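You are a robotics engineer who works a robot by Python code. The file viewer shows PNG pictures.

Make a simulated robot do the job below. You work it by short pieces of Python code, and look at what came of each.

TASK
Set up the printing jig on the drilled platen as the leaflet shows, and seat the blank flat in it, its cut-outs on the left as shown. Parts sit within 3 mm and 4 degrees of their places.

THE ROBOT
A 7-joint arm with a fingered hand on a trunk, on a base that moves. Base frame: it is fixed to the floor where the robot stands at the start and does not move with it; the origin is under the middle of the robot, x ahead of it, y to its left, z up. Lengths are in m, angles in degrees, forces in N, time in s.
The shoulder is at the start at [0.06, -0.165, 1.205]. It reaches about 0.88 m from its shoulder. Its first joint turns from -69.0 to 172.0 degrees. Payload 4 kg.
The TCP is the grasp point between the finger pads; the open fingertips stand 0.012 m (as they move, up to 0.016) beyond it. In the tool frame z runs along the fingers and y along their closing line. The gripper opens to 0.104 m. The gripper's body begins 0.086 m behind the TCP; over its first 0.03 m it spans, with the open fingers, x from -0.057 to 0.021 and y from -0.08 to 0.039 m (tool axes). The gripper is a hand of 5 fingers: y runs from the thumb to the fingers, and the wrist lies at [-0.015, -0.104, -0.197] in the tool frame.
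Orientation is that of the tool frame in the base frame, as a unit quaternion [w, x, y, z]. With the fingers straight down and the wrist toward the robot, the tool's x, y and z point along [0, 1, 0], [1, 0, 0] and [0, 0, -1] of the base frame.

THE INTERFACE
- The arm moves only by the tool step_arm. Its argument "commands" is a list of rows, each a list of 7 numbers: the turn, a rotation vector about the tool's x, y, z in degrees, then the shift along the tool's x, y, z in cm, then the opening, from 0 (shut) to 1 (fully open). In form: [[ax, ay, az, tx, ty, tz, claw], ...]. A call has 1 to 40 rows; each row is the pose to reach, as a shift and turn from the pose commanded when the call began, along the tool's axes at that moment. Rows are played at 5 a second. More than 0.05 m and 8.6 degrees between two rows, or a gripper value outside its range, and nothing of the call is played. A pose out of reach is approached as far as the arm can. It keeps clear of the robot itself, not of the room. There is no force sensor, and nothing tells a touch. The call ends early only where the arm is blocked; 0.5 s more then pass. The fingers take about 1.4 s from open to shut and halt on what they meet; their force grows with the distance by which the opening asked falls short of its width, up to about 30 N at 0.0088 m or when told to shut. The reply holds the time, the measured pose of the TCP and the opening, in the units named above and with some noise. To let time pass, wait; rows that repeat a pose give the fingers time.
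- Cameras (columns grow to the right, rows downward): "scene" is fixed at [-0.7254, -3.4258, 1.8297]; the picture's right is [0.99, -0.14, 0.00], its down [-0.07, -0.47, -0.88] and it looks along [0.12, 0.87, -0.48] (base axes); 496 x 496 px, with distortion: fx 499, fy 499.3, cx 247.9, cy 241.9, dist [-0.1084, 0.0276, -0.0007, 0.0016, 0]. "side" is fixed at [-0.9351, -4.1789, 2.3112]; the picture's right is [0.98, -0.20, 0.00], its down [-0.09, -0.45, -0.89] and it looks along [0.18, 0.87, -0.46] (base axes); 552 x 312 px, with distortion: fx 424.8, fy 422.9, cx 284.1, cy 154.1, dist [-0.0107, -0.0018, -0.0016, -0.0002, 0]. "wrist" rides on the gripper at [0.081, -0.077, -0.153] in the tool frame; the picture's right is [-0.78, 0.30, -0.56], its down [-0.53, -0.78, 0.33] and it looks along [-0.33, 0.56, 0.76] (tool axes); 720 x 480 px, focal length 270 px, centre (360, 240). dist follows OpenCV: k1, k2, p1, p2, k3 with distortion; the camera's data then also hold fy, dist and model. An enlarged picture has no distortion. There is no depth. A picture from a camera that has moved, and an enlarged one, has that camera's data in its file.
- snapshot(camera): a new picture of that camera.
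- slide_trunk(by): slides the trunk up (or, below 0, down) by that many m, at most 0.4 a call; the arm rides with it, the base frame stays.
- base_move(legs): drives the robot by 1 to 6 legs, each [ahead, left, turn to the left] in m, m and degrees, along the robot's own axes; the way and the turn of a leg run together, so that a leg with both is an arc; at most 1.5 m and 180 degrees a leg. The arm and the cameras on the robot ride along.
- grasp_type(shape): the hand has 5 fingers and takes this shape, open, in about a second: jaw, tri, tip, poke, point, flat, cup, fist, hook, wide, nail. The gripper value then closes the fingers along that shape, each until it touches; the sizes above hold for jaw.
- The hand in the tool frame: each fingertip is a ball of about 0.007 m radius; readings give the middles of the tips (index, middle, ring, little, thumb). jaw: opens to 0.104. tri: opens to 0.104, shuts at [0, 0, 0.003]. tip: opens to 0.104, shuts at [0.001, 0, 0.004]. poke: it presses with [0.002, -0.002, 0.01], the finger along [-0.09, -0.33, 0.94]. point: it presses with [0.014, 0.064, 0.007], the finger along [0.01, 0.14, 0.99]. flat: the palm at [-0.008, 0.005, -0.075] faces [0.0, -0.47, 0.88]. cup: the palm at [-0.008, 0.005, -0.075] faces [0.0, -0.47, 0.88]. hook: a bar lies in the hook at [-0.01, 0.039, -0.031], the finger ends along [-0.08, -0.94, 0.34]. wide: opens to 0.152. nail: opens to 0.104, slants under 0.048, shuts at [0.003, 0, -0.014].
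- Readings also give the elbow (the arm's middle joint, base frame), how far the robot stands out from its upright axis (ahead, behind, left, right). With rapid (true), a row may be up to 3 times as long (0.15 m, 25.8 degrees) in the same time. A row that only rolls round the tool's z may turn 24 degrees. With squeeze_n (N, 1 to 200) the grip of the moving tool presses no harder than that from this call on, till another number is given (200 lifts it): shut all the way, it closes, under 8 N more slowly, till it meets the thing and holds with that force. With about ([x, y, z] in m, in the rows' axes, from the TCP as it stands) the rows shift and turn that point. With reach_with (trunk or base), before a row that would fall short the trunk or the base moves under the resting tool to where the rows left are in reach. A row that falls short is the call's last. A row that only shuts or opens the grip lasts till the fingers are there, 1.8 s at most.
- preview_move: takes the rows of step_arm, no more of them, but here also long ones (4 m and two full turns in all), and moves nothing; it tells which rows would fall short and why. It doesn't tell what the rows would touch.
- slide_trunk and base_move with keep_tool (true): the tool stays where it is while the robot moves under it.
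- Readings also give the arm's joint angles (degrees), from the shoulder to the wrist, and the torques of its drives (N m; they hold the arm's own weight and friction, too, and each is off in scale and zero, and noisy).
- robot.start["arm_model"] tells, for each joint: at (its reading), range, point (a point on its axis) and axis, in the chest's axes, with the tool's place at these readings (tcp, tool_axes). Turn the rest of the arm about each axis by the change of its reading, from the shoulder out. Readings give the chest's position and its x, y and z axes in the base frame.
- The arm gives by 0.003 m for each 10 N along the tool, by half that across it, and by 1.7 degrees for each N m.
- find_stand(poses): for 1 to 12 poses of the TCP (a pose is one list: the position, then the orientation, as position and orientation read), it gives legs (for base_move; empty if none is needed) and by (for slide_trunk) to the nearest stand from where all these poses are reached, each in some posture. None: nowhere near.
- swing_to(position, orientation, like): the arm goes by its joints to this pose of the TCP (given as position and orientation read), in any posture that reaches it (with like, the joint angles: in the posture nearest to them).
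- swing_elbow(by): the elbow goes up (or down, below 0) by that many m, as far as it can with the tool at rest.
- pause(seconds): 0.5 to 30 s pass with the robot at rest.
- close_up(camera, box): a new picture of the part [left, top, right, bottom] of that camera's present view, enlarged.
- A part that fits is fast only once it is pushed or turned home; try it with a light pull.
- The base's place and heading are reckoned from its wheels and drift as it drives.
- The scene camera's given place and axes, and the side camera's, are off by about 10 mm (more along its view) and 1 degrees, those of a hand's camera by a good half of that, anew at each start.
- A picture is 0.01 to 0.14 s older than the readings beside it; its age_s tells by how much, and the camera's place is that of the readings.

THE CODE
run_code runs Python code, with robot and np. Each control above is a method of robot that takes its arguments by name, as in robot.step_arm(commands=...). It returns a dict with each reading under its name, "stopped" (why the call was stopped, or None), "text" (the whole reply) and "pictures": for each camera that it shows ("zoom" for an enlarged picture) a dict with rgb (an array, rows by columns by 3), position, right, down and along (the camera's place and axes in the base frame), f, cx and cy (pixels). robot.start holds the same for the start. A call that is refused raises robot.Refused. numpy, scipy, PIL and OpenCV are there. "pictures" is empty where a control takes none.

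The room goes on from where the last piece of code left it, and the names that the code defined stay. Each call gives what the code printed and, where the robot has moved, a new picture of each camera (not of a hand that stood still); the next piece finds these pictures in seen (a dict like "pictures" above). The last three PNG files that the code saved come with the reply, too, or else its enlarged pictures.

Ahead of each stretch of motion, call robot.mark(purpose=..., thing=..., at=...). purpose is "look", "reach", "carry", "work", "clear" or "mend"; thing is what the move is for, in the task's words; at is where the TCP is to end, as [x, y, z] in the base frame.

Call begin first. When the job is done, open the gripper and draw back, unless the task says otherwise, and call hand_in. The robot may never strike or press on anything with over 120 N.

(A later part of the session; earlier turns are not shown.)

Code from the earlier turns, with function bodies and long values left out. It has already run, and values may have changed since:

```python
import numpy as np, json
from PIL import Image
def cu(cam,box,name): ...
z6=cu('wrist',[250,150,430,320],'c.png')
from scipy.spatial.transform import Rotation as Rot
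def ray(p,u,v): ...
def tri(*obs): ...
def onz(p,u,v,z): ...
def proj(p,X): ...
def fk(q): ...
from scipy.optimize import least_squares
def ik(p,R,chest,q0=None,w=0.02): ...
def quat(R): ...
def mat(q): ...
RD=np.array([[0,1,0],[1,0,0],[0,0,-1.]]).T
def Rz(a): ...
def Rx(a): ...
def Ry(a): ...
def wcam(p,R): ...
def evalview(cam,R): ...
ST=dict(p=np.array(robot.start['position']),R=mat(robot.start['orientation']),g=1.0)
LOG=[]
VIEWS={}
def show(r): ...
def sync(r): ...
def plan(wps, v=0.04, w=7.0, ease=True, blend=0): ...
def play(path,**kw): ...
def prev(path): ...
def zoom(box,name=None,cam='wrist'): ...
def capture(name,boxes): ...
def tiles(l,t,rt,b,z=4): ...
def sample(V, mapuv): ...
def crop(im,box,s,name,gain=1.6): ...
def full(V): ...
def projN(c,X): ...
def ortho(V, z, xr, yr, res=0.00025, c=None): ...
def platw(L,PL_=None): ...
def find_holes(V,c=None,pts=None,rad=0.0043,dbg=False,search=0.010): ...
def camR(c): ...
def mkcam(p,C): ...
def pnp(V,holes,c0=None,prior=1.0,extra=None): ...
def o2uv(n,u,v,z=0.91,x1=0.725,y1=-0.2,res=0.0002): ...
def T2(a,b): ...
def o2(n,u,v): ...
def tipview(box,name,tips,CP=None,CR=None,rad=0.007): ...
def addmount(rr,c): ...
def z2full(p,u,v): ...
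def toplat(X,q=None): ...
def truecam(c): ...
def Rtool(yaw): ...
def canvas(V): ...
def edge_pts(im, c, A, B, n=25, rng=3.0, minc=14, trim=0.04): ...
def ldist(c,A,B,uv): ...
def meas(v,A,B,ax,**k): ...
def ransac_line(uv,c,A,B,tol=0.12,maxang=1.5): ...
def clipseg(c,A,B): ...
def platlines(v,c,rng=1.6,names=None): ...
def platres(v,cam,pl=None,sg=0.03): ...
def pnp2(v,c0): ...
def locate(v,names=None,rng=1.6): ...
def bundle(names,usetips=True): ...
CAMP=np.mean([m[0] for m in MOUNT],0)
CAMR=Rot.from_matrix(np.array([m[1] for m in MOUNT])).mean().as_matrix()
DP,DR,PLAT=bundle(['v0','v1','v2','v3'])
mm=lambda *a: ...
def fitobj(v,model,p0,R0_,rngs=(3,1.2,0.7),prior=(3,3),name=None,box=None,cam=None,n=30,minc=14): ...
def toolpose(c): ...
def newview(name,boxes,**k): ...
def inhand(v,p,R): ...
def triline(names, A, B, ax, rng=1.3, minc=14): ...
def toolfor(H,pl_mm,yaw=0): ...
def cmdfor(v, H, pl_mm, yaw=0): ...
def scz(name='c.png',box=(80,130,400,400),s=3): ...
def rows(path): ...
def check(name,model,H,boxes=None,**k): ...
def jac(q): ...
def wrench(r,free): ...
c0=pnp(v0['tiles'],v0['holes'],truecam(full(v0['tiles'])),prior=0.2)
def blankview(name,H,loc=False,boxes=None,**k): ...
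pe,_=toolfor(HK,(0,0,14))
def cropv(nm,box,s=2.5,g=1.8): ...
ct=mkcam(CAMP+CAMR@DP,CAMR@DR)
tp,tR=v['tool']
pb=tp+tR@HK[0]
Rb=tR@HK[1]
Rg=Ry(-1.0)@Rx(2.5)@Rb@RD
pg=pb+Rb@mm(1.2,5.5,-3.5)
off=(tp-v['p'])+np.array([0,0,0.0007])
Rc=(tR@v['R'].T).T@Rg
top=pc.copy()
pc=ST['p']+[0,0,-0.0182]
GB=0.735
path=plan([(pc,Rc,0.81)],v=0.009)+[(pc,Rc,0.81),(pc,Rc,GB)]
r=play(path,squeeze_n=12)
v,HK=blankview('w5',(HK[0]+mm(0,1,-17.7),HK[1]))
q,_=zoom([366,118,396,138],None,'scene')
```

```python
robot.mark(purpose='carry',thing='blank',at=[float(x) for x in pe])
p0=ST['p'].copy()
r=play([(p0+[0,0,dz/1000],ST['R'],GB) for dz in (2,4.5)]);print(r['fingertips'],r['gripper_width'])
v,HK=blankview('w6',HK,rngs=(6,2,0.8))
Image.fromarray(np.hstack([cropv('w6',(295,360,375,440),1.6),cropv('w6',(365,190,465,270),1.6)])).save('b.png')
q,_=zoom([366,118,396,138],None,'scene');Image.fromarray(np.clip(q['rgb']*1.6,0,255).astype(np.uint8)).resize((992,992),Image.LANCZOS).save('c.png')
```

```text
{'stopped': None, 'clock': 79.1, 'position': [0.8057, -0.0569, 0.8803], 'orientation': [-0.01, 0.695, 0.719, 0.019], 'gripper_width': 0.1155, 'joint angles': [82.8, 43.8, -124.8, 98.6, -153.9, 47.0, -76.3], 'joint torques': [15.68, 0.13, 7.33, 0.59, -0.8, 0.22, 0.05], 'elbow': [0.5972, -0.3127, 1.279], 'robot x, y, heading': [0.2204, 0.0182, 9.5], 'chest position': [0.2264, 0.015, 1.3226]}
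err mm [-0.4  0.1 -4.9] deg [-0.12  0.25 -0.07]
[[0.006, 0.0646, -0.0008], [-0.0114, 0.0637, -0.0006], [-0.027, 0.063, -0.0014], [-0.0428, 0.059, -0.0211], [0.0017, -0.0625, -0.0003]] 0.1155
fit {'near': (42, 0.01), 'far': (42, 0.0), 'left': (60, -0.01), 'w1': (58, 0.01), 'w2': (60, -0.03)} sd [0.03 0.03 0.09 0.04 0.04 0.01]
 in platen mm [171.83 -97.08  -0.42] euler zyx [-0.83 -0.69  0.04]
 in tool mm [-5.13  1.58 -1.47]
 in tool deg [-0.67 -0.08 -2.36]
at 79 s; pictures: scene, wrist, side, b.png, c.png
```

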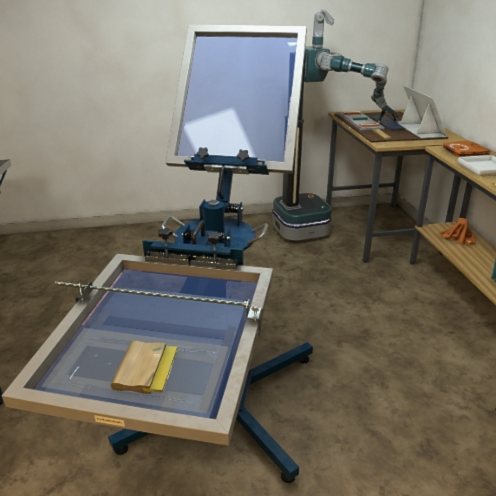

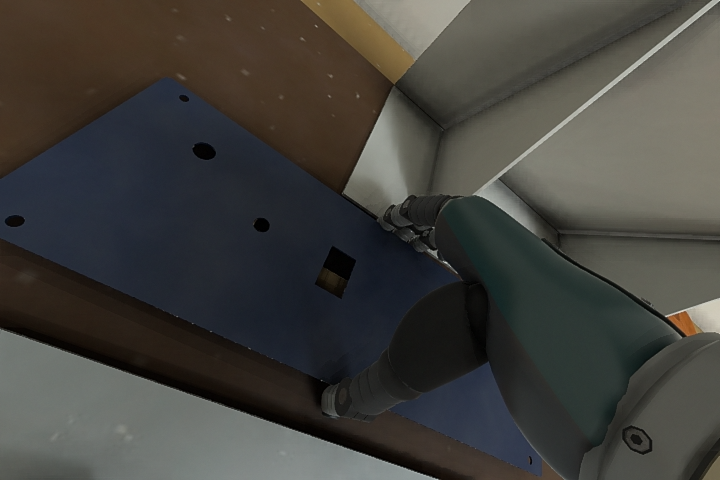

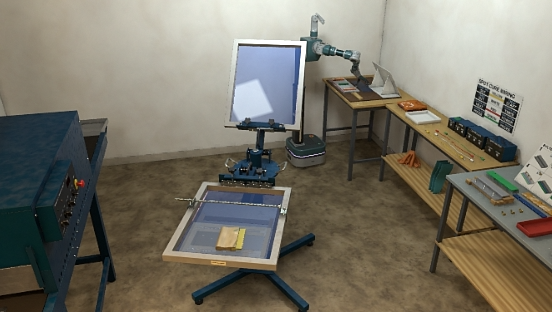

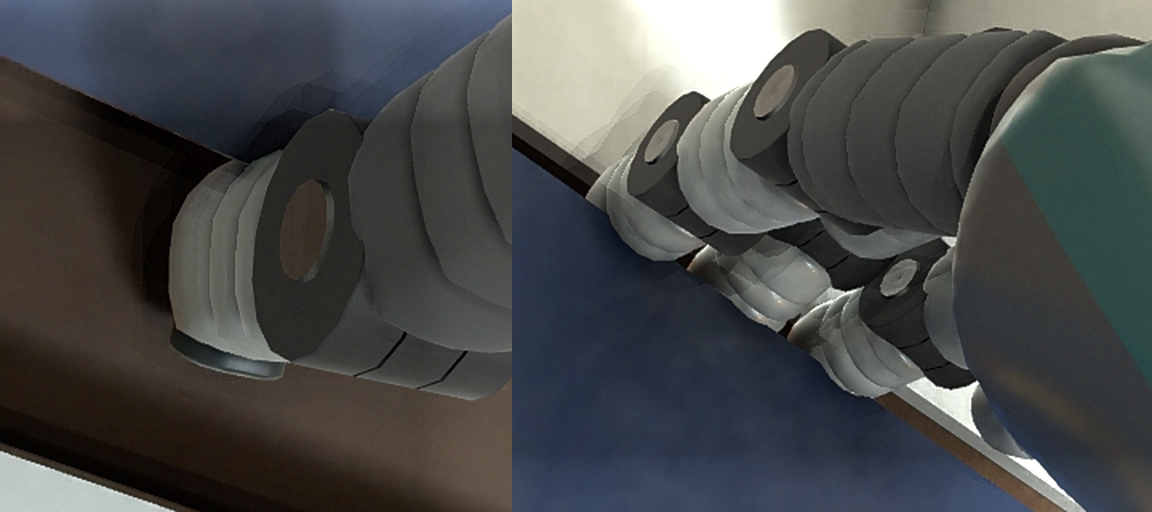

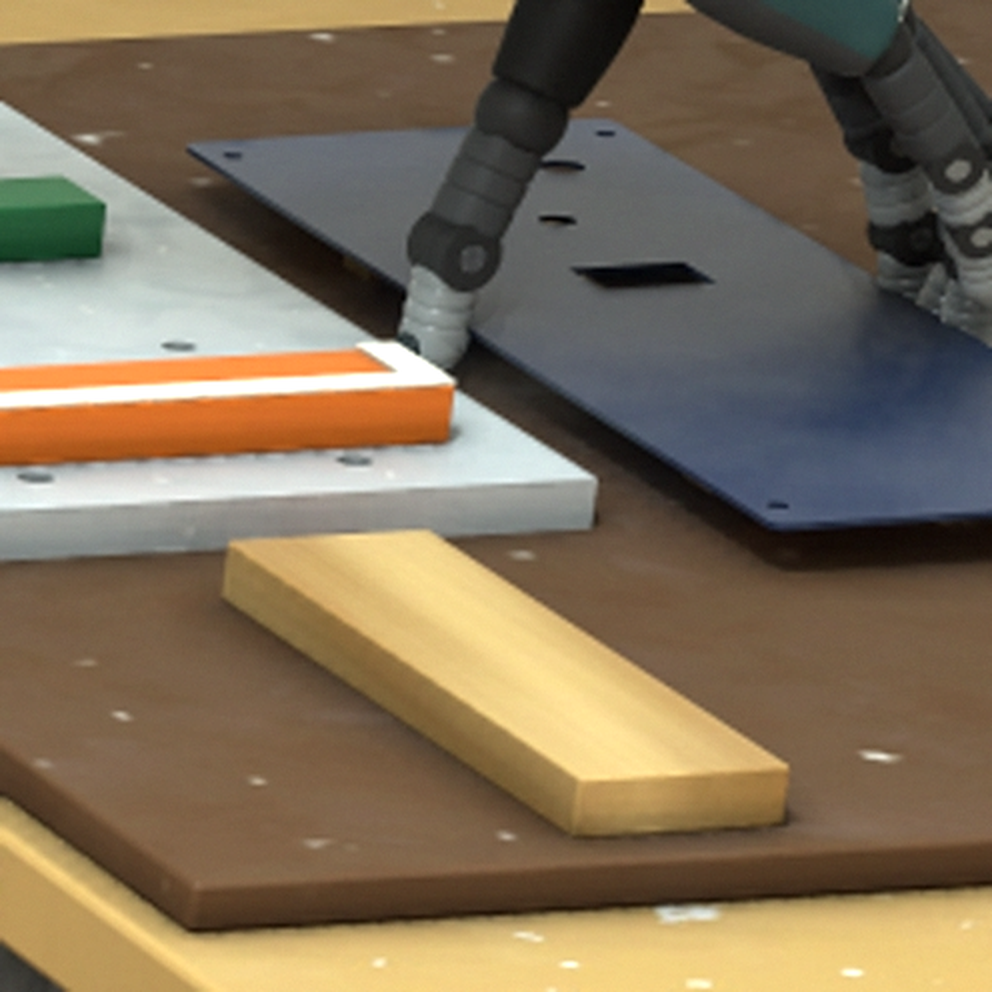

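```python
def edgez(H):
    f=lambda L:(H[0]+H[1]@L)*1000
    return f(mm(-57.5,5,0.8)).round(1),f(mm(57.5,-5,0.8)).round(1)
print(edgez(HK))
p0=ST['p'].copy()
r=play([(p0+[0,0,dz/1000],ST['R'],GB) for dz in (1.5,3)]);print(r['fingertips'],r['gripper_width'],wrench(r,[byt_ for byt_ in LOG if byt_['clock'] in (71.2,76.1)])[0])
v,HK=blankview('w7',HK,rngs=(6,2,0.8));print(edgez(HK))
Image.fromarray(np.hstack([cropv('w7',(295,360,375,440),1.6),cropv('w7',(365,190,465,270),1.6)])).save('b.png')
q,_=zoom([366,118,396,138],None,'scene');Image.fromarray(np.clip(q['rgb']*1.6,0,255).astype(np.uint8)).resize((992,992),Image.LANCZOS).save('c.png')
```

```text
(array([  0.6, -55.9,  -2. ]), array([-10.8,  59. ,  -2.6]))
{'stopped': None, 'clock': 80.1, 'position': [0.8061, -0.0569, 0.8857], 'orientation': [-0.011, 0.695, 0.719, 0.021], 'gripper_width': 0.1156, 'joint angles': [83.2, 44.1, -124.7, 99.1, -153.9, 47.2, -76.4], 'joint torques': [15.78, 1.27, 7.28, 0.68, -0.84, 0.33, 0.02], 'elbow': [0.596, -0.3132, 1.2818], 'robot x, y, heading': [0.2204, 0.0182, 9.5], 'chest position': [0.2263, 0.0152, 1.3226]}
err mm [ 0.   0.1 -2.5] deg [ 0.12  0.17 -0.07]
[[0.006, 0.0646, -0.0008], [-0.0114, 0.0637, -0.0006], [-0.0267, 0.0633, -0.0019], [-0.0428, 0.059, -0.0211], [-0.0004, -0.0603, -0.0001]] 0.1156 [ 1.17  1.39 -4.44 -0.09  0.13 -0.03]
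fit {'near': (52, -0.01), 'far': (42, -0.01), 'left': (60, 0.0), 'right': (6, 0.01), 'w1': (60, -0.0), 'w2': (60, 0.01)} sd [0.02 0.02 0.03 0.01 0.04 0.01]
 in platen mm [171.4  -97.18   2.13] euler zyx [-0.57 -2.85 -0.02]
 in tool mm [-5.44  1.56  0.56]
 in tool deg [-0.3  -2.08 -2.43]
(array([ -0.1, -55.9,   2.1]), array([-10.7,  59. ,  -2.5]))
at 80 s; pictures: scene, wrist, side, b.png, c.png
```

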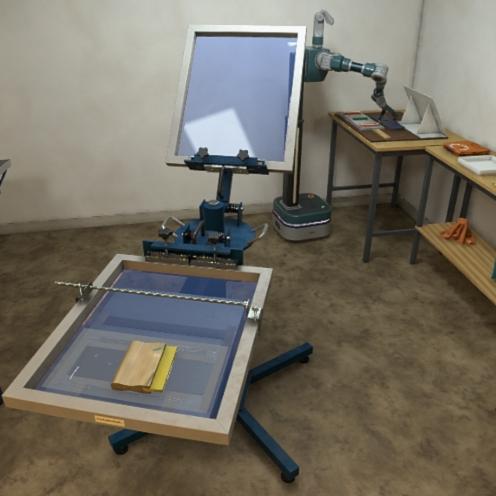

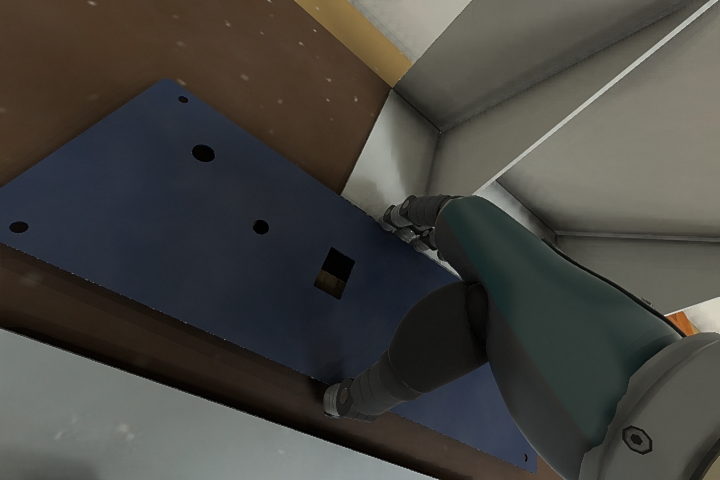

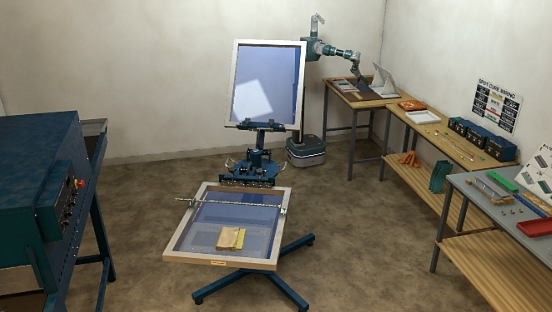

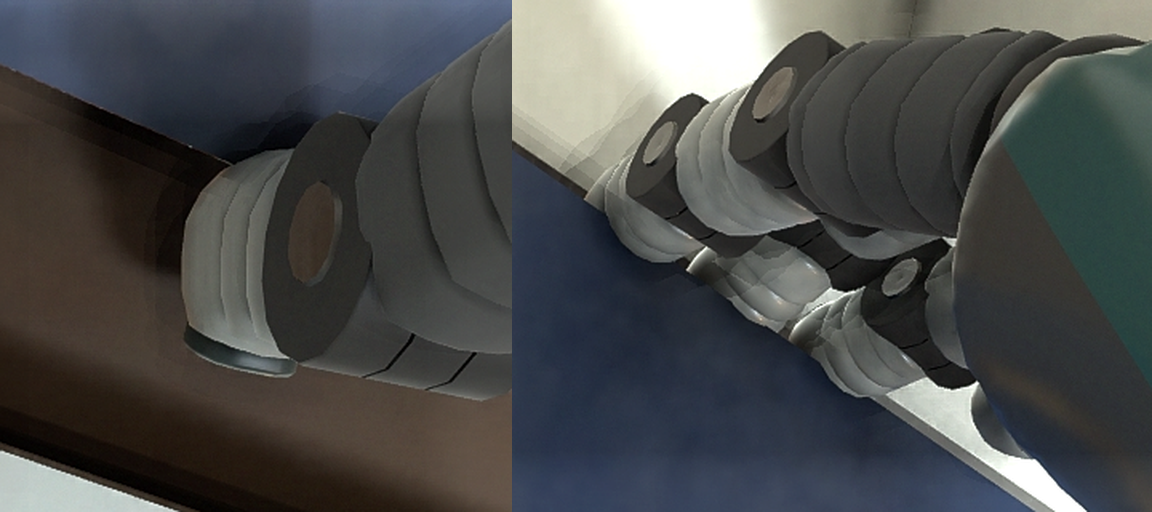

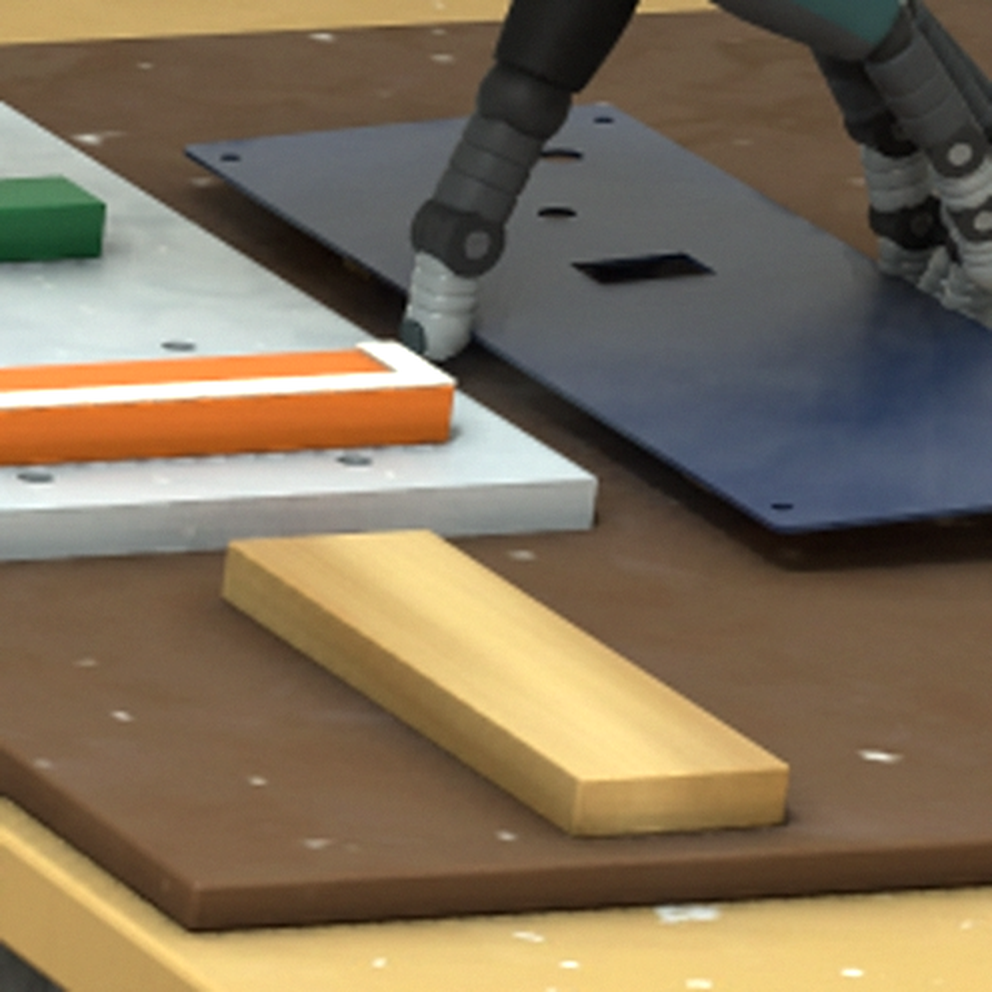

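```python
robot.mark(purpose='mend',thing='blank',at=[float(x) for x in pc+[0,0,-0.002]])
pd=pc+[0.0008,0,-0.0012]
r=play([(pc+[0,0,0.004],Rc,GB),(pc+[0,0,0.002],Rc,GB),(pc+[0,0,0.002],Rc,0.80),(pd,Rc,0.80),(pd,Rc,0.80)]);print(r['fingertips'],wrench(r,[b for b in LOG if b['clock'] in (71.2,76.1)])[0])
v,HK=blankview('w8',(mm(-5.4,0,-4.5),Rot.from_euler('ZYX',[0,0.83,-2.35],degrees=True).as_matrix().__rmatmul__(RD)),rngs=(6,2,0.8));print(edgez(HK))
Image.fromarray(np.hstack([cropv('w8',(295,360,375,440),1.6),cropv('w8',(365,190,465,270),1.6)])).save('b.png')
```

```text
{'stopped': None, 'clock': 81.9, 'position': [0.8072, -0.0574, 0.8782], 'orientation': [-0.007, 0.695, 0.718, 0.023], 'gripper_width': 0.1195, 'joint angles': [81.9, 43.5, -124.4, 97.8, -154.9, 46.8, -75.8], 'joint torques': [12.99, 0.44, 5.28, 0.65, -0.5, 0.17, 0.08], 'elbow': [0.5968, -0.3094, 1.2746], 'robot x, y, heading': [0.2204, 0.0182, 9.5], 'chest position': [0.2253, 0.0161, 1.3227]}
err mm [ 0.3 -0.4 -1.3] deg [-0.03 -0.32 -0.16]
[[0.006, 0.0664, -0.0022], [-0.0107, 0.0661, -0.0007], [-0.0285, 0.0662, -0.0027], [-0.0434, 0.0621, -0.0223], [0.0003, -0.065, -0.0019]] [ 0.26 -0.17  2.78 -0.04  0.28  0.1 ]
fit {'near': (44, 0.03), 'far': (42, 0.01), 'left': (60, -0.01), 'w1': (60, 0.02), 'w2': (60, -0.04)} sd [0.03 0.03 0.09 0.04 0.04 0.01]
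 in platen mm [ 1.717e+02 -9.719e+01 -1.700e-01] euler zyx [-0.46  0.    0.05]
 in tool mm [-5.26  0.87 -4.55]
 in tool deg [-0.42  1.12 -2.36]
(array([  0.2, -56.6,  -6.3]), array([-10.6,  58.3,  -4.4]))
at 82 s; pictures: scene, wrist, side, b.png
```

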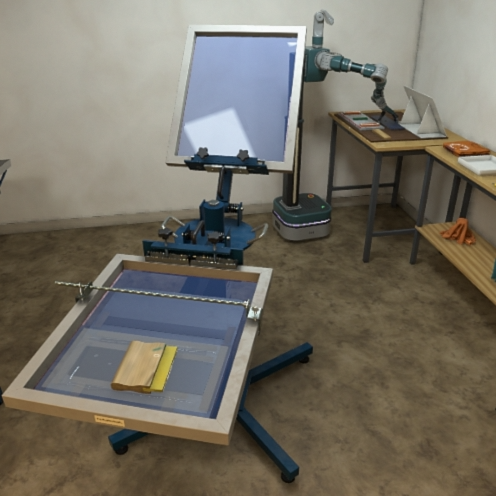

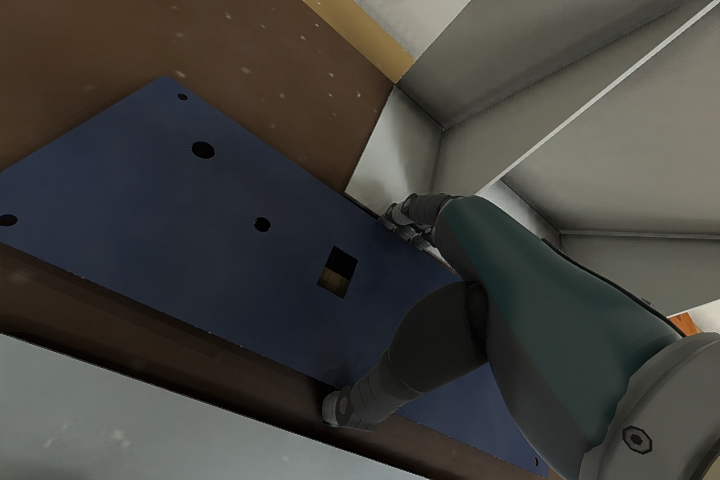

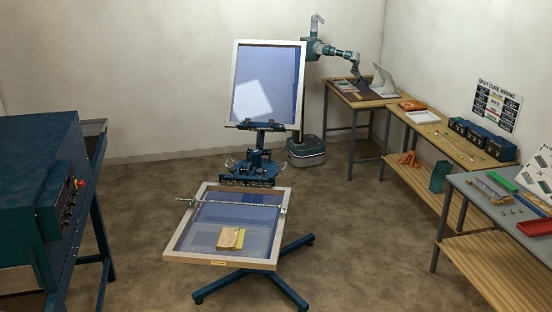

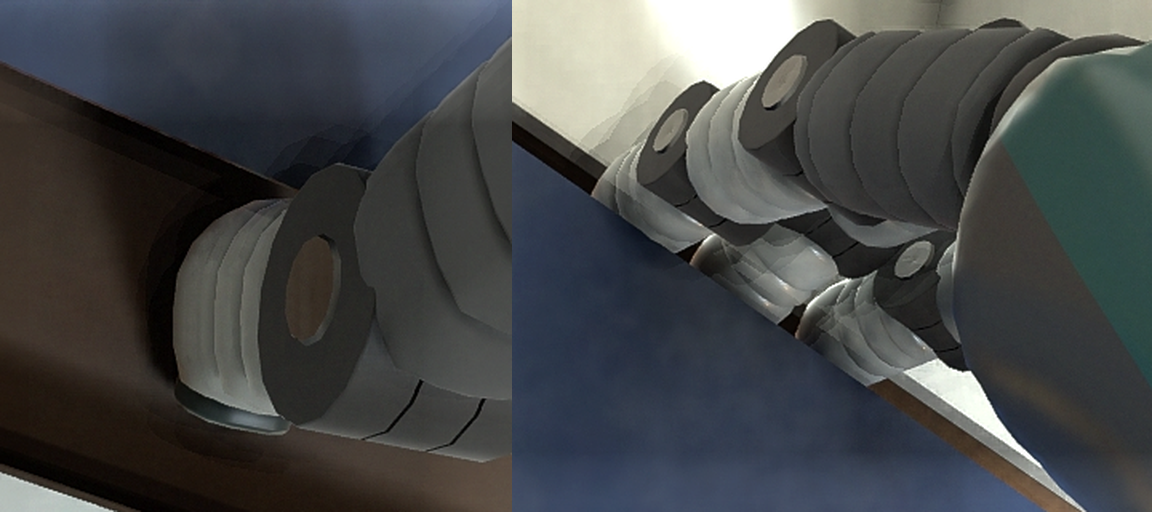

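```python
GB=0.68
FW=[b for b in LOG if b['clock'] in (71.2,76.1)]
r=play([(pd,Rc,GB)],squeeze_n=13);print(r['fingertips'],wrench(r,FW)[0])
v,HK=blankview('w9',HK,rngs=(4,2,0.8));print(edgez(HK))
robot.mark(purpose='carry',thing='blank',at=[float(x) for x in pe])
r=play([(pd+[0,0,dz/1000],Rc,GB) for dz in (3,6)]);print(r['fingertips'],wrench(r,FW)[0])
v,HK=blankview('w10',HK,rngs=(6,2,0.8));print(edgez(HK))
Image.fromarray(np.vstack([np.hstack([cropv(n,(295,360,375,440),1.4),cropv(n,(365,190,465,270),1.4)]) for n in ('w9','w10')])).save('b.png')
q,_=zoom([366,118,396,138],None,'scene');Image.fromarray(np.clip(q['rgb']*1.6,0,255).astype(np.uint8)).resize((992,992),Image.LANCZOS).save('c.png')
```

```text
{'stopped': None, 'clock': 82.6, 'position': [0.8083, -0.0564, 0.8798], 'orientation': [-0.004, 0.695, 0.718, 0.025], 'gripper_width': 0.1147, 'joint angles': [81.9, 43.6, -124.3, 97.9, -155.4, 47.1, -75.5], 'joint torques': [11.17, 1.05, 4.2, 1.14, 0.02, -0.02, 0.1], 'elbow': [0.5958, -0.3094, 1.2756], 'robot x, y, heading': [0.2204, 0.0182, 9.5], 'chest position': [0.2251, 0.0162, 1.3227]}
err mm [1.4 0.6 0.3] deg [-0.1  -0.72 -0.17]
[[0.0062, 0.0652, -0.0003], [-0.0106, 0.0646, 0.0018], [-0.0281, 0.062, -0.001], [-0.0433, 0.0565, -0.0196], [-0.0007, -0.0676, -0.002]] [ 2.    1.01  4.28 -0.29  0.09  0.02]
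fit {'near': (39, 0.03), 'far': (42, 0.0), 'left': (60, -0.01), 'w1': (60, 0.02), 'w2': (60, -0.05)} sd [0.03 0.03 0.09 0.04 0.04 0.01]
 in platen mm [171.24 -96.59  -0.38] euler zyx [-0.51  0.13 -0.03]
 in tool mm [-5.49 -0.36 -3.12]
 in tool deg [-0.43  1.59 -2.31]
(array([ -0. , -57.8,  -5.3]), array([-10.9,  57.1,  -2.5]))
{'stopped': None, 'clock': 83.3, 'position': [0.807, -0.0573, 0.8826], 'orientation': [-0.01, 0.694, 0.72, 0.02], 'gripper_width': 0.1115, 'joint angles': [82.6, 43.9, -124.5, 98.5, -154.2, 47.0, -76.4], 'joint torques': [16.26, 0.61, 7.46, 1.04, -0.79, 0.29, 0.07], 'elbow': [0.5959, -0.3103, 1.2788], 'robot x, y, heading': [0.2204, 0.0182, 9.5], 'chest position': [0.2268, 0.0157, 1.3232]}
err mm [ 0.1 -0.3 -2.9] deg [-0.04  0.16  0.09]
[[0.0055, 0.0628, -0.0002], [-0.0126, 0.0623, 0.0021], [-0.0281, 0.062, -0.001], [-0.0432, 0.0556, -0.0182], [0.0012, -0.0627, 0.0003]] [ 1.65  0.42 -5.39  0.06  0.09  0.09]
fit {'near': (48, 0.03), 'far': (38, 0.0), 'left': (60, -0.01), 'w1': (59, 0.01), 'w2': (60, -0.04)} sd [0.03 0.03 0.09 0.04 0.04 0.01]
 in platen mm [ 1.7257e+02 -9.8210e+01 -9.0000e-02] euler zyx [-0.94  0.02 -0.04]
 in tool mm [-5.33  0.91 -1.02]
 in tool deg [-1.03  0.85 -2.41]
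(array([  0.7, -56.5,  -2.5]), array([-11.3,  58.3,  -1.2]))
at 83 s; pictures: scene, wrist, side, b.png, c.png
```

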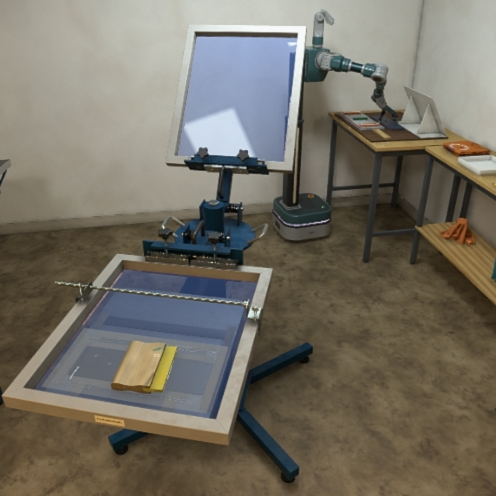

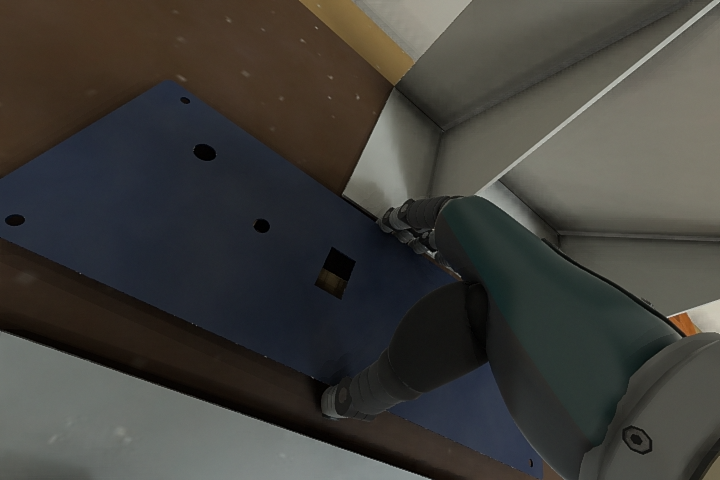

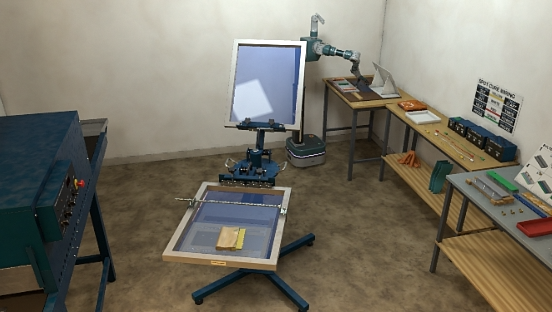

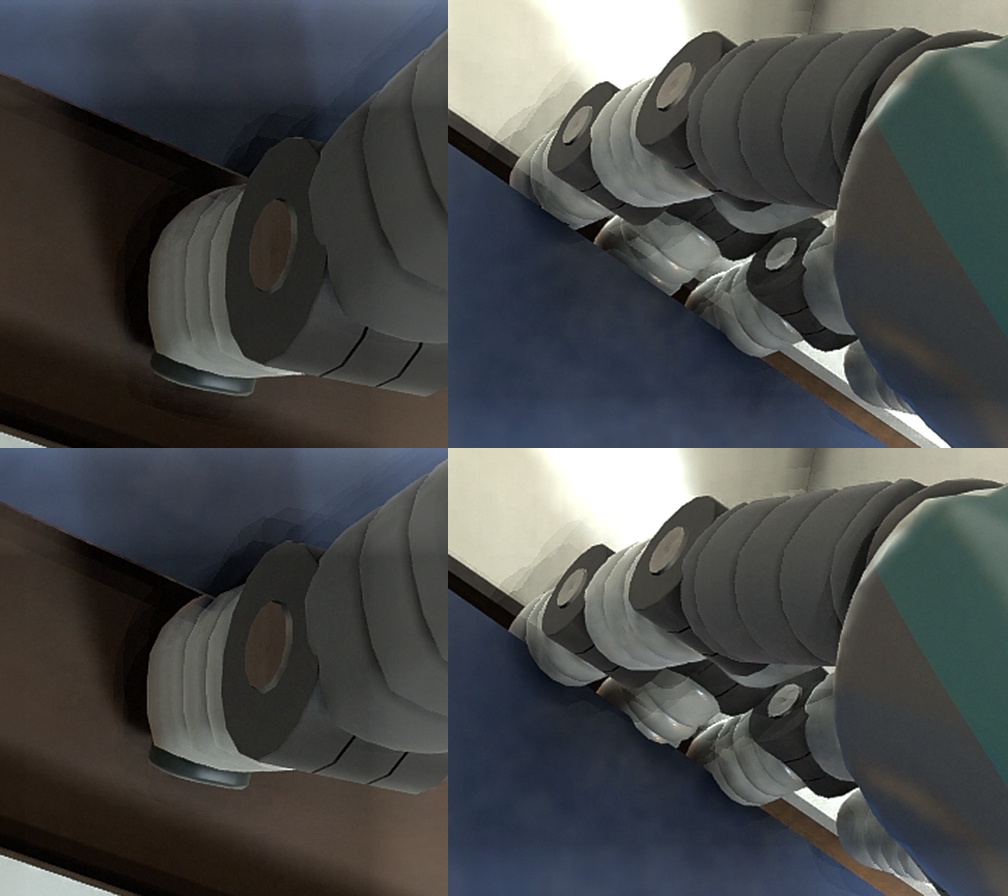

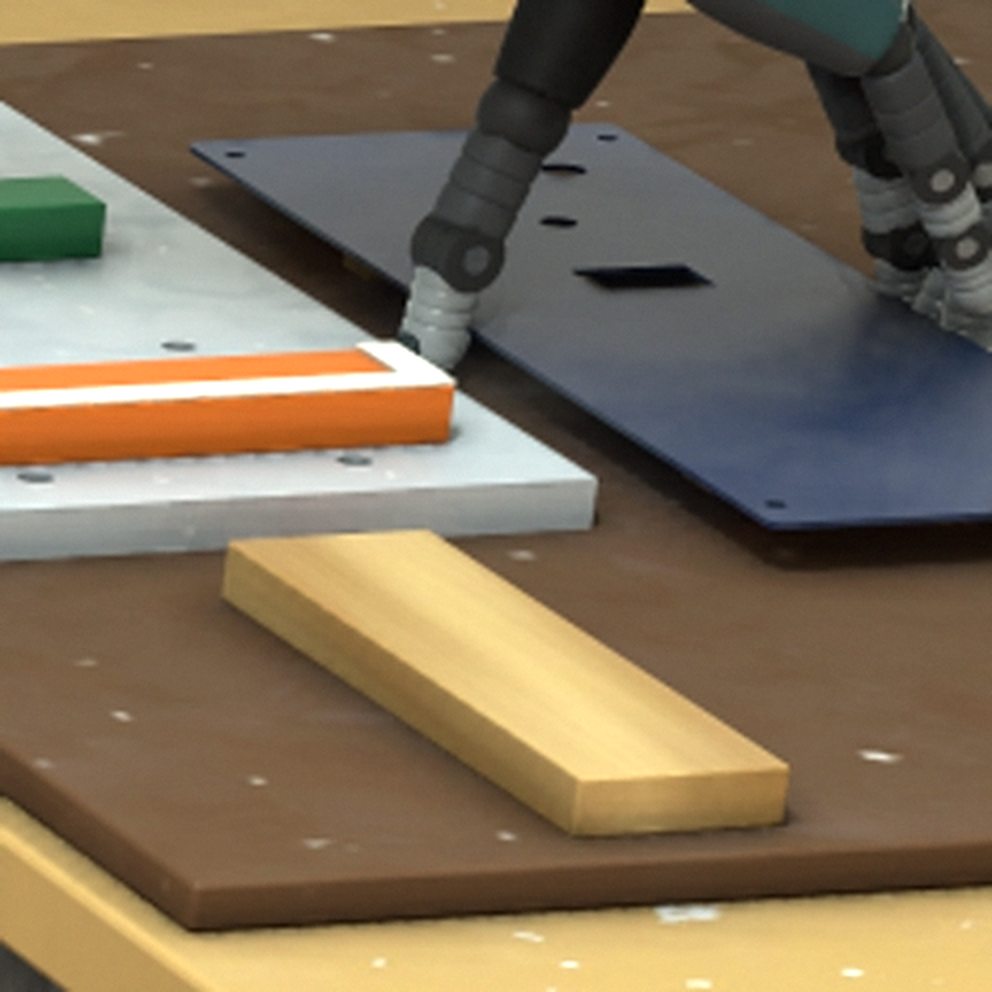

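```python
r=play([(pd+[0,0,dz/1000],Rc,GB) for dz in (7.5,9)]);print(r['fingertips'],r['gripper_width'],wrench(r,FW)[0])
v,HK=blankview('w11',HK,rngs=(6,2,0.8));print(edgez(HK))
Image.fromarray(np.vstack([np.hstack([cropv(n,(295,360,375,440),1.4),cropv(n,(365,190,465,270),1.4)]) for n in ('w11',)])).save('b.png')
q,_=zoom([366,118,396,138],None,'scene');Image.fromarray(np.clip(q['rgb']*1.6,0,255).astype(np.uint8)).resize((992,992),Image.LANCZOS).save('c.png')
```

```text
{'stopped': None, 'clock': 84.2, 'position': [0.8076, -0.0563, 0.8865], 'orientation': [-0.01, 0.695, 0.719, 0.021], 'gripper_width': 0.111, 'joint angles': [83.0, 44.2, -124.4, 99.1, -153.8, 47.3, -76.6], 'joint torques': [16.02, 0.38, 6.93, 1.17, -0.75, 0.08, -0.02], 'elbow': [0.5946, -0.3122, 1.2797], 'robot x, y, heading': [0.2204, 0.0182, 9.5], 'chest position': [0.2268, 0.0157, 1.3233]}
err mm [ 0.7  0.7 -2. ] deg [ 0.05  0.09 -0.07]
[[0.007, 0.064, 0.0001], [-0.0126, 0.0623, 0.0021], [-0.0278, 0.0637, -0.002], [-0.0432, 0.0556, -0.0182], [-0.0002, -0.0617, 0.0]] 0.111 [ 1.48  0.35 -4.4  -0.01  0.   -0.07]
fit {'near': (53, -0.01), 'far': (30, 0.0), 'left': (60, 0.0), 'right': (8, -0.05), 'w1': (60, -0.0), 'w2': (60, 0.01)} sd [0.02 0.02 0.03 0.01 0.04 0.01]
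 in platen mm [172.18 -96.14   2.55] euler zyx [-1.38 -2.62 -0.01]
 in tool mm [-5.15  1.17  1.4 ]
 in tool deg [-1.18 -1.72 -2.42]
(array([  1.1, -56.2,   2.5]), array([-11.3,  58.5,  -1.3]))
at 84 s; pictures: scene, wrist, side, b.png, c.png
```

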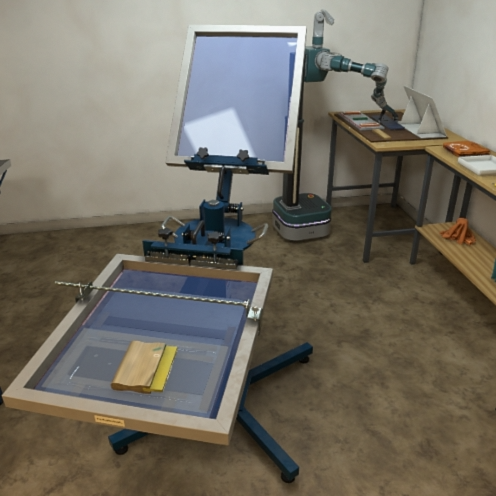

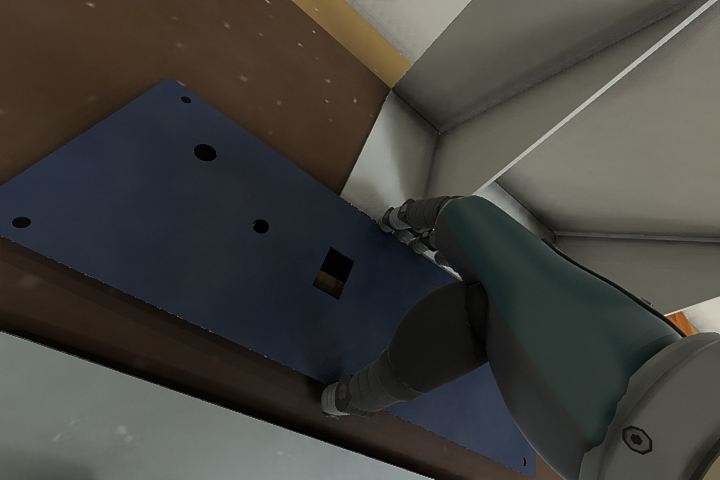

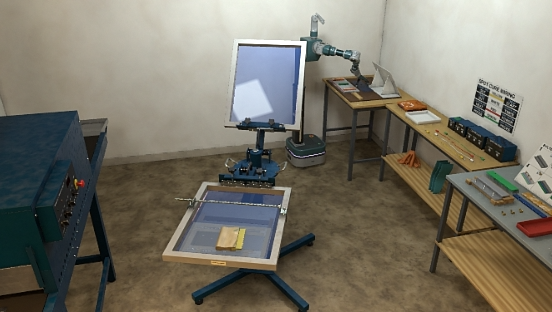

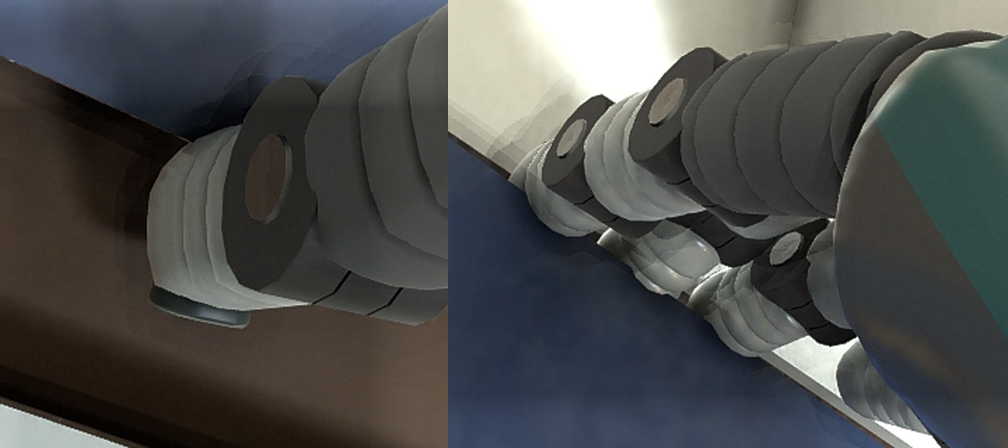

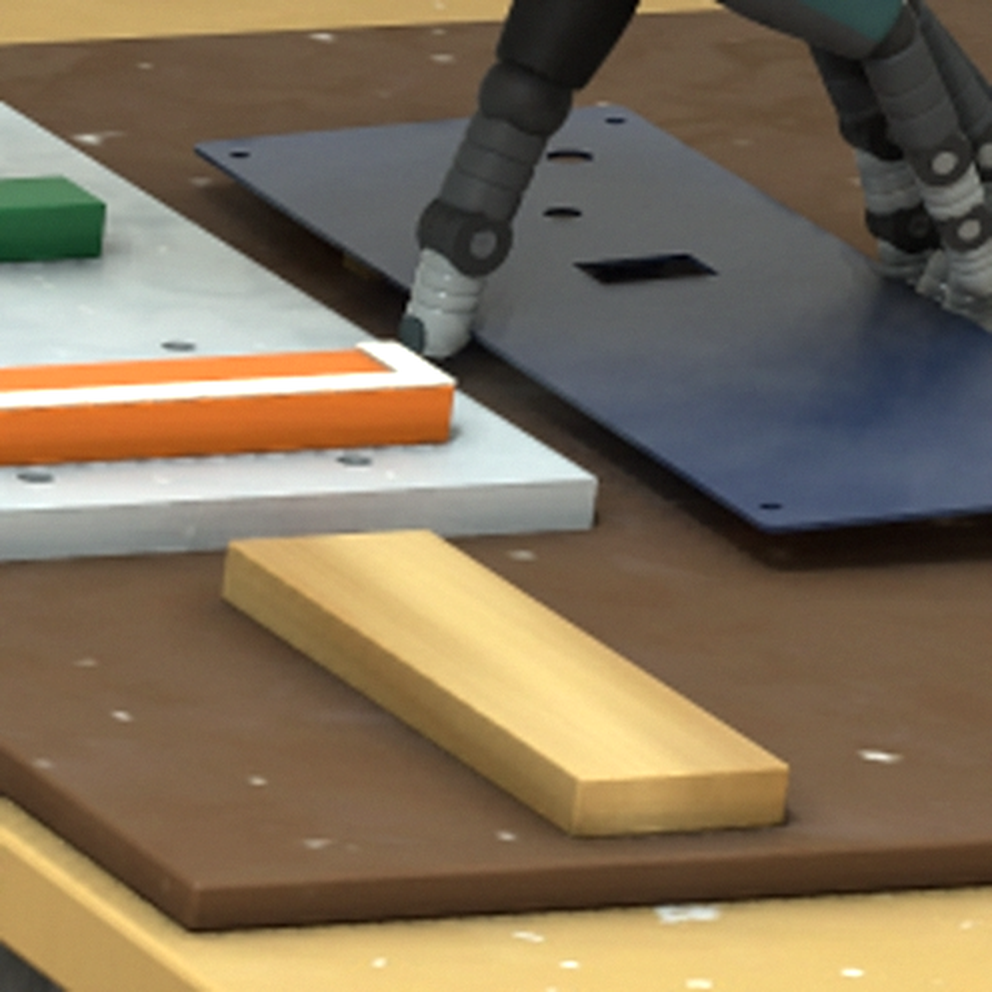

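```python
def enh(rgb,box,s,g=0.45):
    im=rgb[box[1]:box[3],box[0]:box[2]].astype(float)/255
    return Image.fromarray((np.clip(im*1.3,0,1)**g*255).astype(np.uint8)).resize((int(im.shape[1]*s),int(im.shape[0]*s)),Image.LANCZOS)
acc=[]
for i in range(4):
    qs,_=zoom([366,118,396,138],None,'scene');acc.append(qs['rgb'].astype(float))
enh(np.mean(acc,0),(60,40,496,330),3).save('a.png')
acc=[]
for i in range(4):
    qd,_=zoom([338,76,385,102],None,'side');acc.append(qd['rgb'].astype(float))
enh(np.mean(acc,0),(100,60,420,260),4).save('b.png')
enh(z6['rgb'],(340,40,600,230),5).save('c.png')
```

```text
at 84 s; pictures: a.png, b.png, c.png
```

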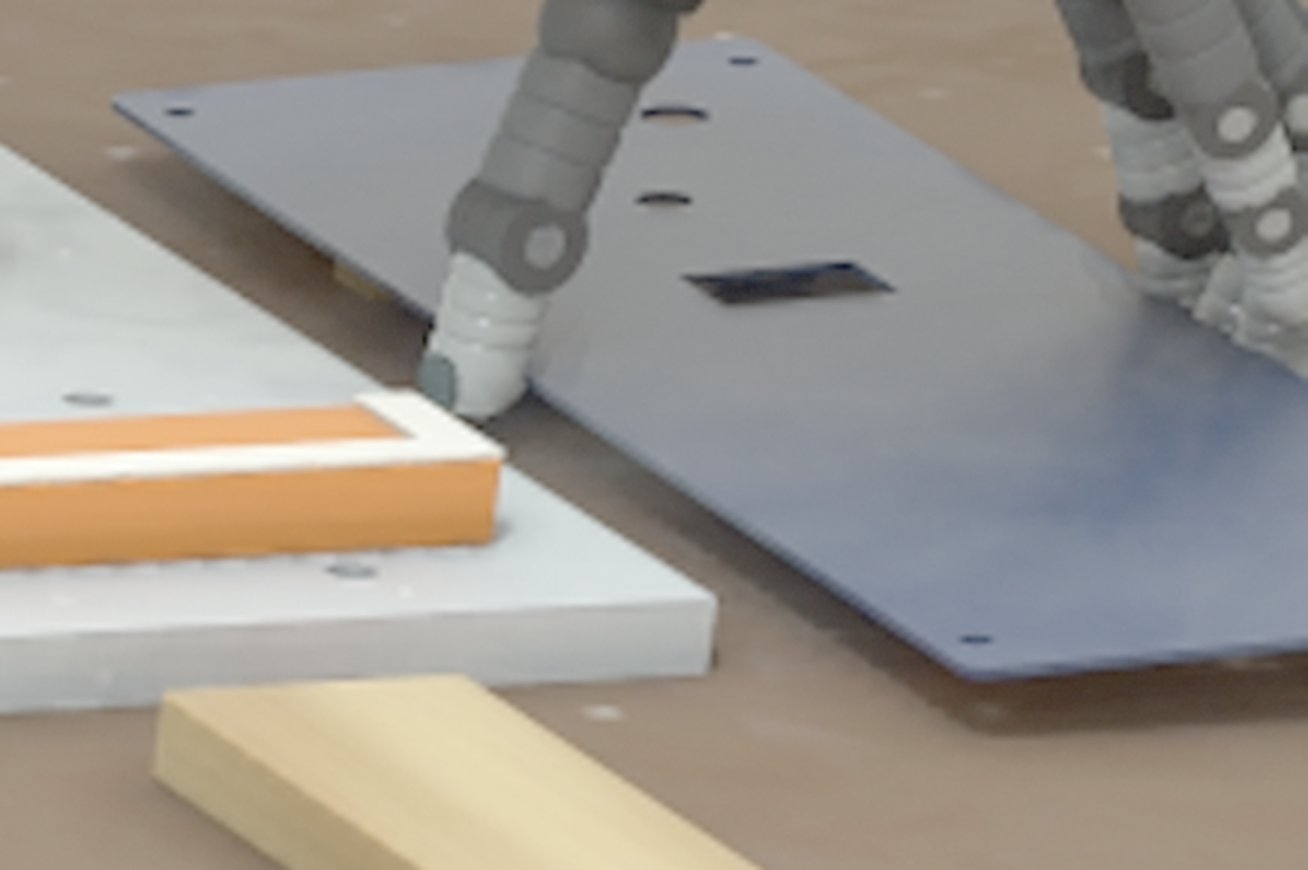

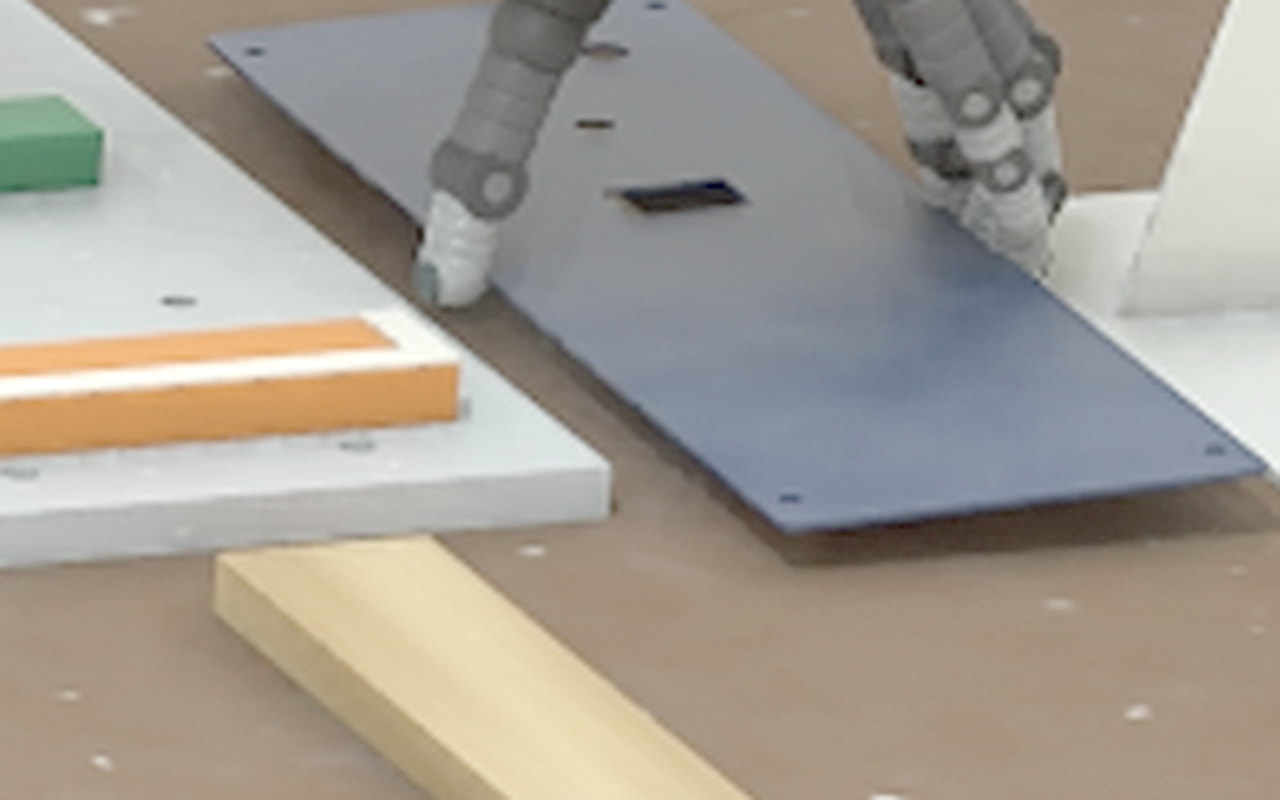

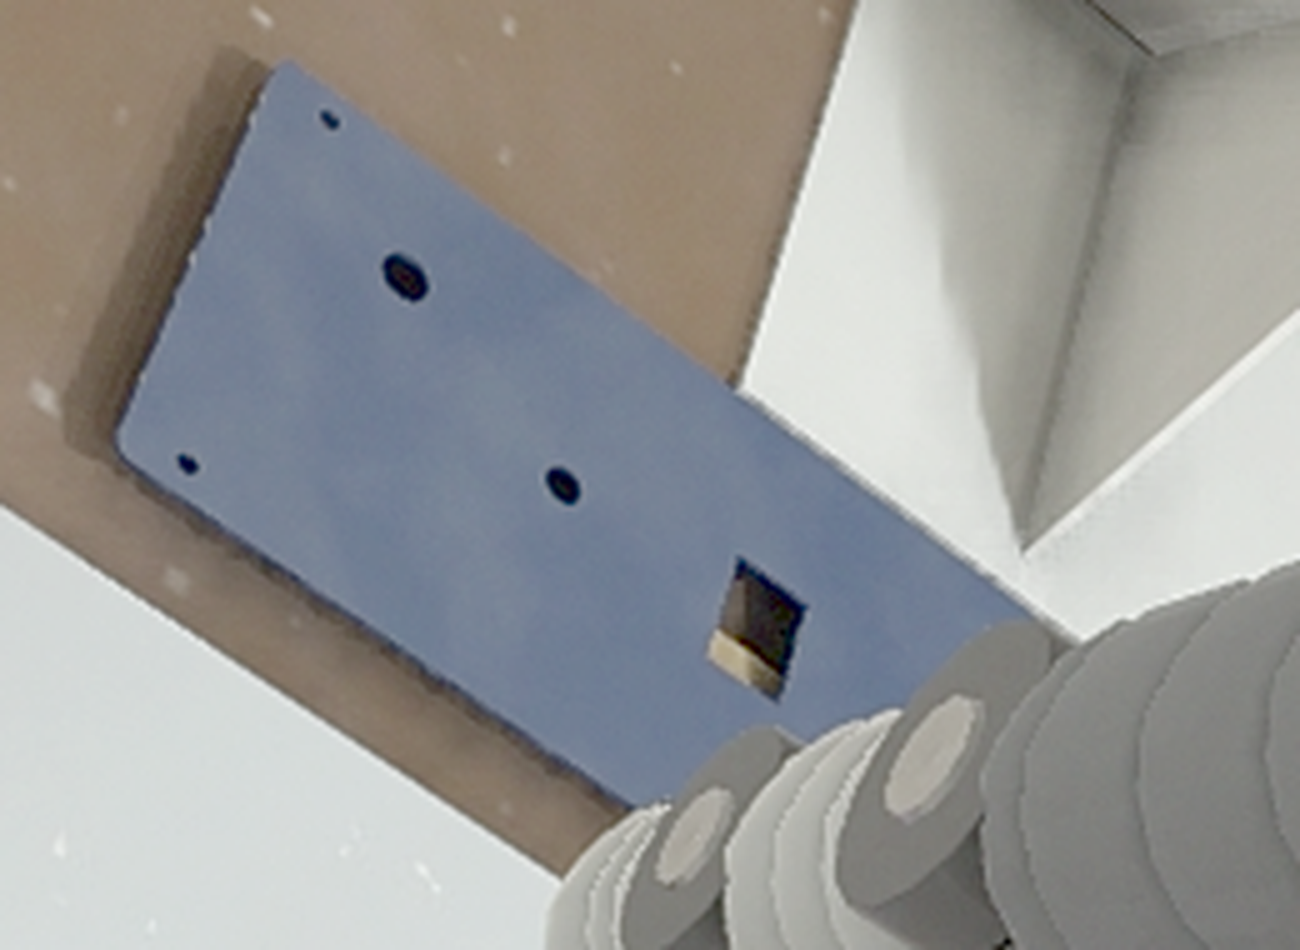

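```python
# cameras of the views without platen holes: anchor them on the platen edge + reading (good to 1 mm)
def orth(nm,c,ur,vr,z,res=0.0001,g=0.5):
    w=VIEWS[nm];Y,X=np.meshgrid(np.arange(vr[1],vr[0],-res),np.arange(ur[1],ur[0],-res));P=platw(np.stack([X,Y,np.full_like(X,z)],-1))
    im=sample(w['tiles'],projN(c,P))/255.
    return (np.clip(im*1.3,0,1)**g*255).astype(np.uint8)
ims=[]
for nm,c in [('v0',c0),('v1',VIEWS['v1']['cam']),('v2',VIEWS['v2']['cam']),('m1b',VIEWS['m1b']['cam']),('w0',VIEWS['w0']['cam'])]:
    print(nm,(toplat(c['position'])*1000).round());ims.append(orth(nm,c,(0.155,0.198),(-0.076,-0.046),0.0016))
Image.fromarray(np.hstack(ims)).save('a.png')
ims=[]
for nm,c in [('v0',c0),('v1',VIEWS['v1']['cam']),('v2',VIEWS['v2']['cam']),('m1b',VIEWS['m1b']['cam']),('w0',VIEWS['w0']['cam'])]:
    ims.append(orth(nm,c,(0.168,0.187),(-0.017,0.002),0.0016,res=0.000065,g=0.4))
Image.fromarray(np.hstack(ims)).save('b.png')
# scene camera: turn it so that known points fit
def s_uv(x,y): return 60+x/3,40+y/3
tp,tR=VIEWS['w11']['tool'];pb=tp+tR@HK[0];Rb=tR@HK[1]
KP=[(pb+Rb@mm(-50,165,1.6),s_uv(179,112)),(pb+Rb@mm(50,165,1.6),s_uv(743,62)),(pb+Rb@mm(-50,-165,1.6),s_uv(975,639)),(platw(mm(40,-200,0)),s_uv(352,571)),(platw(mm(40,-125,0)),s_uv(88,399)),(platw(mm(90,-225,0)),s_uv(715,598))]
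def scam(a,q):
    C=Rot.from_rotvec(np.radians(a)).as_matrix()@Rot.from_matrix(camR(q)).as_matrix();d=mkcam(q['position'],C);d.update(f=q['f'],cx=q['cx'],cy=q['cy']);return d
s=least_squares(lambda a:np.concatenate([projN(scam(a,qs),X)-uv for X,uv in KP]),np.zeros(3));SA=s.x;print(SA,s.fun.round(1));sc=scam(SA,qs)
for xy in [(335,262),(335,278),(375,302),(388,296)]:
    print(xy,[(toplat(onz(sc,*s_uv(*xy),PLAT[2]+z))*1000).round() for z in (-0.012,-0.006)])
```

```text
v0 [-358.  241.  547.]
v1 [ 97.  96. 531.]
v2 [ 391. -140.  513.]
m1b [ 80.  79. 174.]
w0 [ 63.   1. 220.]
[-0.47258713 -1.1035796  -0.17390516] [-1.7 -6.  -2.5 -2.3 -4.7  0.7 -5.4 -3.  20.2 11.3 -5.8 -0.6]
(335, 262) [array([133.,  14., -12.]), array([123.,  -8.,  -6.])]
(335, 278) [array([129.,   4., -12.]), array([119., -17.,  -6.])]
(375, 302) [array([130., -11., -12.]), array([120., -32.,  -6.])]
(388, 296) [array([134.,  -8., -12.]), array([123., -29.,  -6.])]
at 84 s; pictures: a.png, b.png
```

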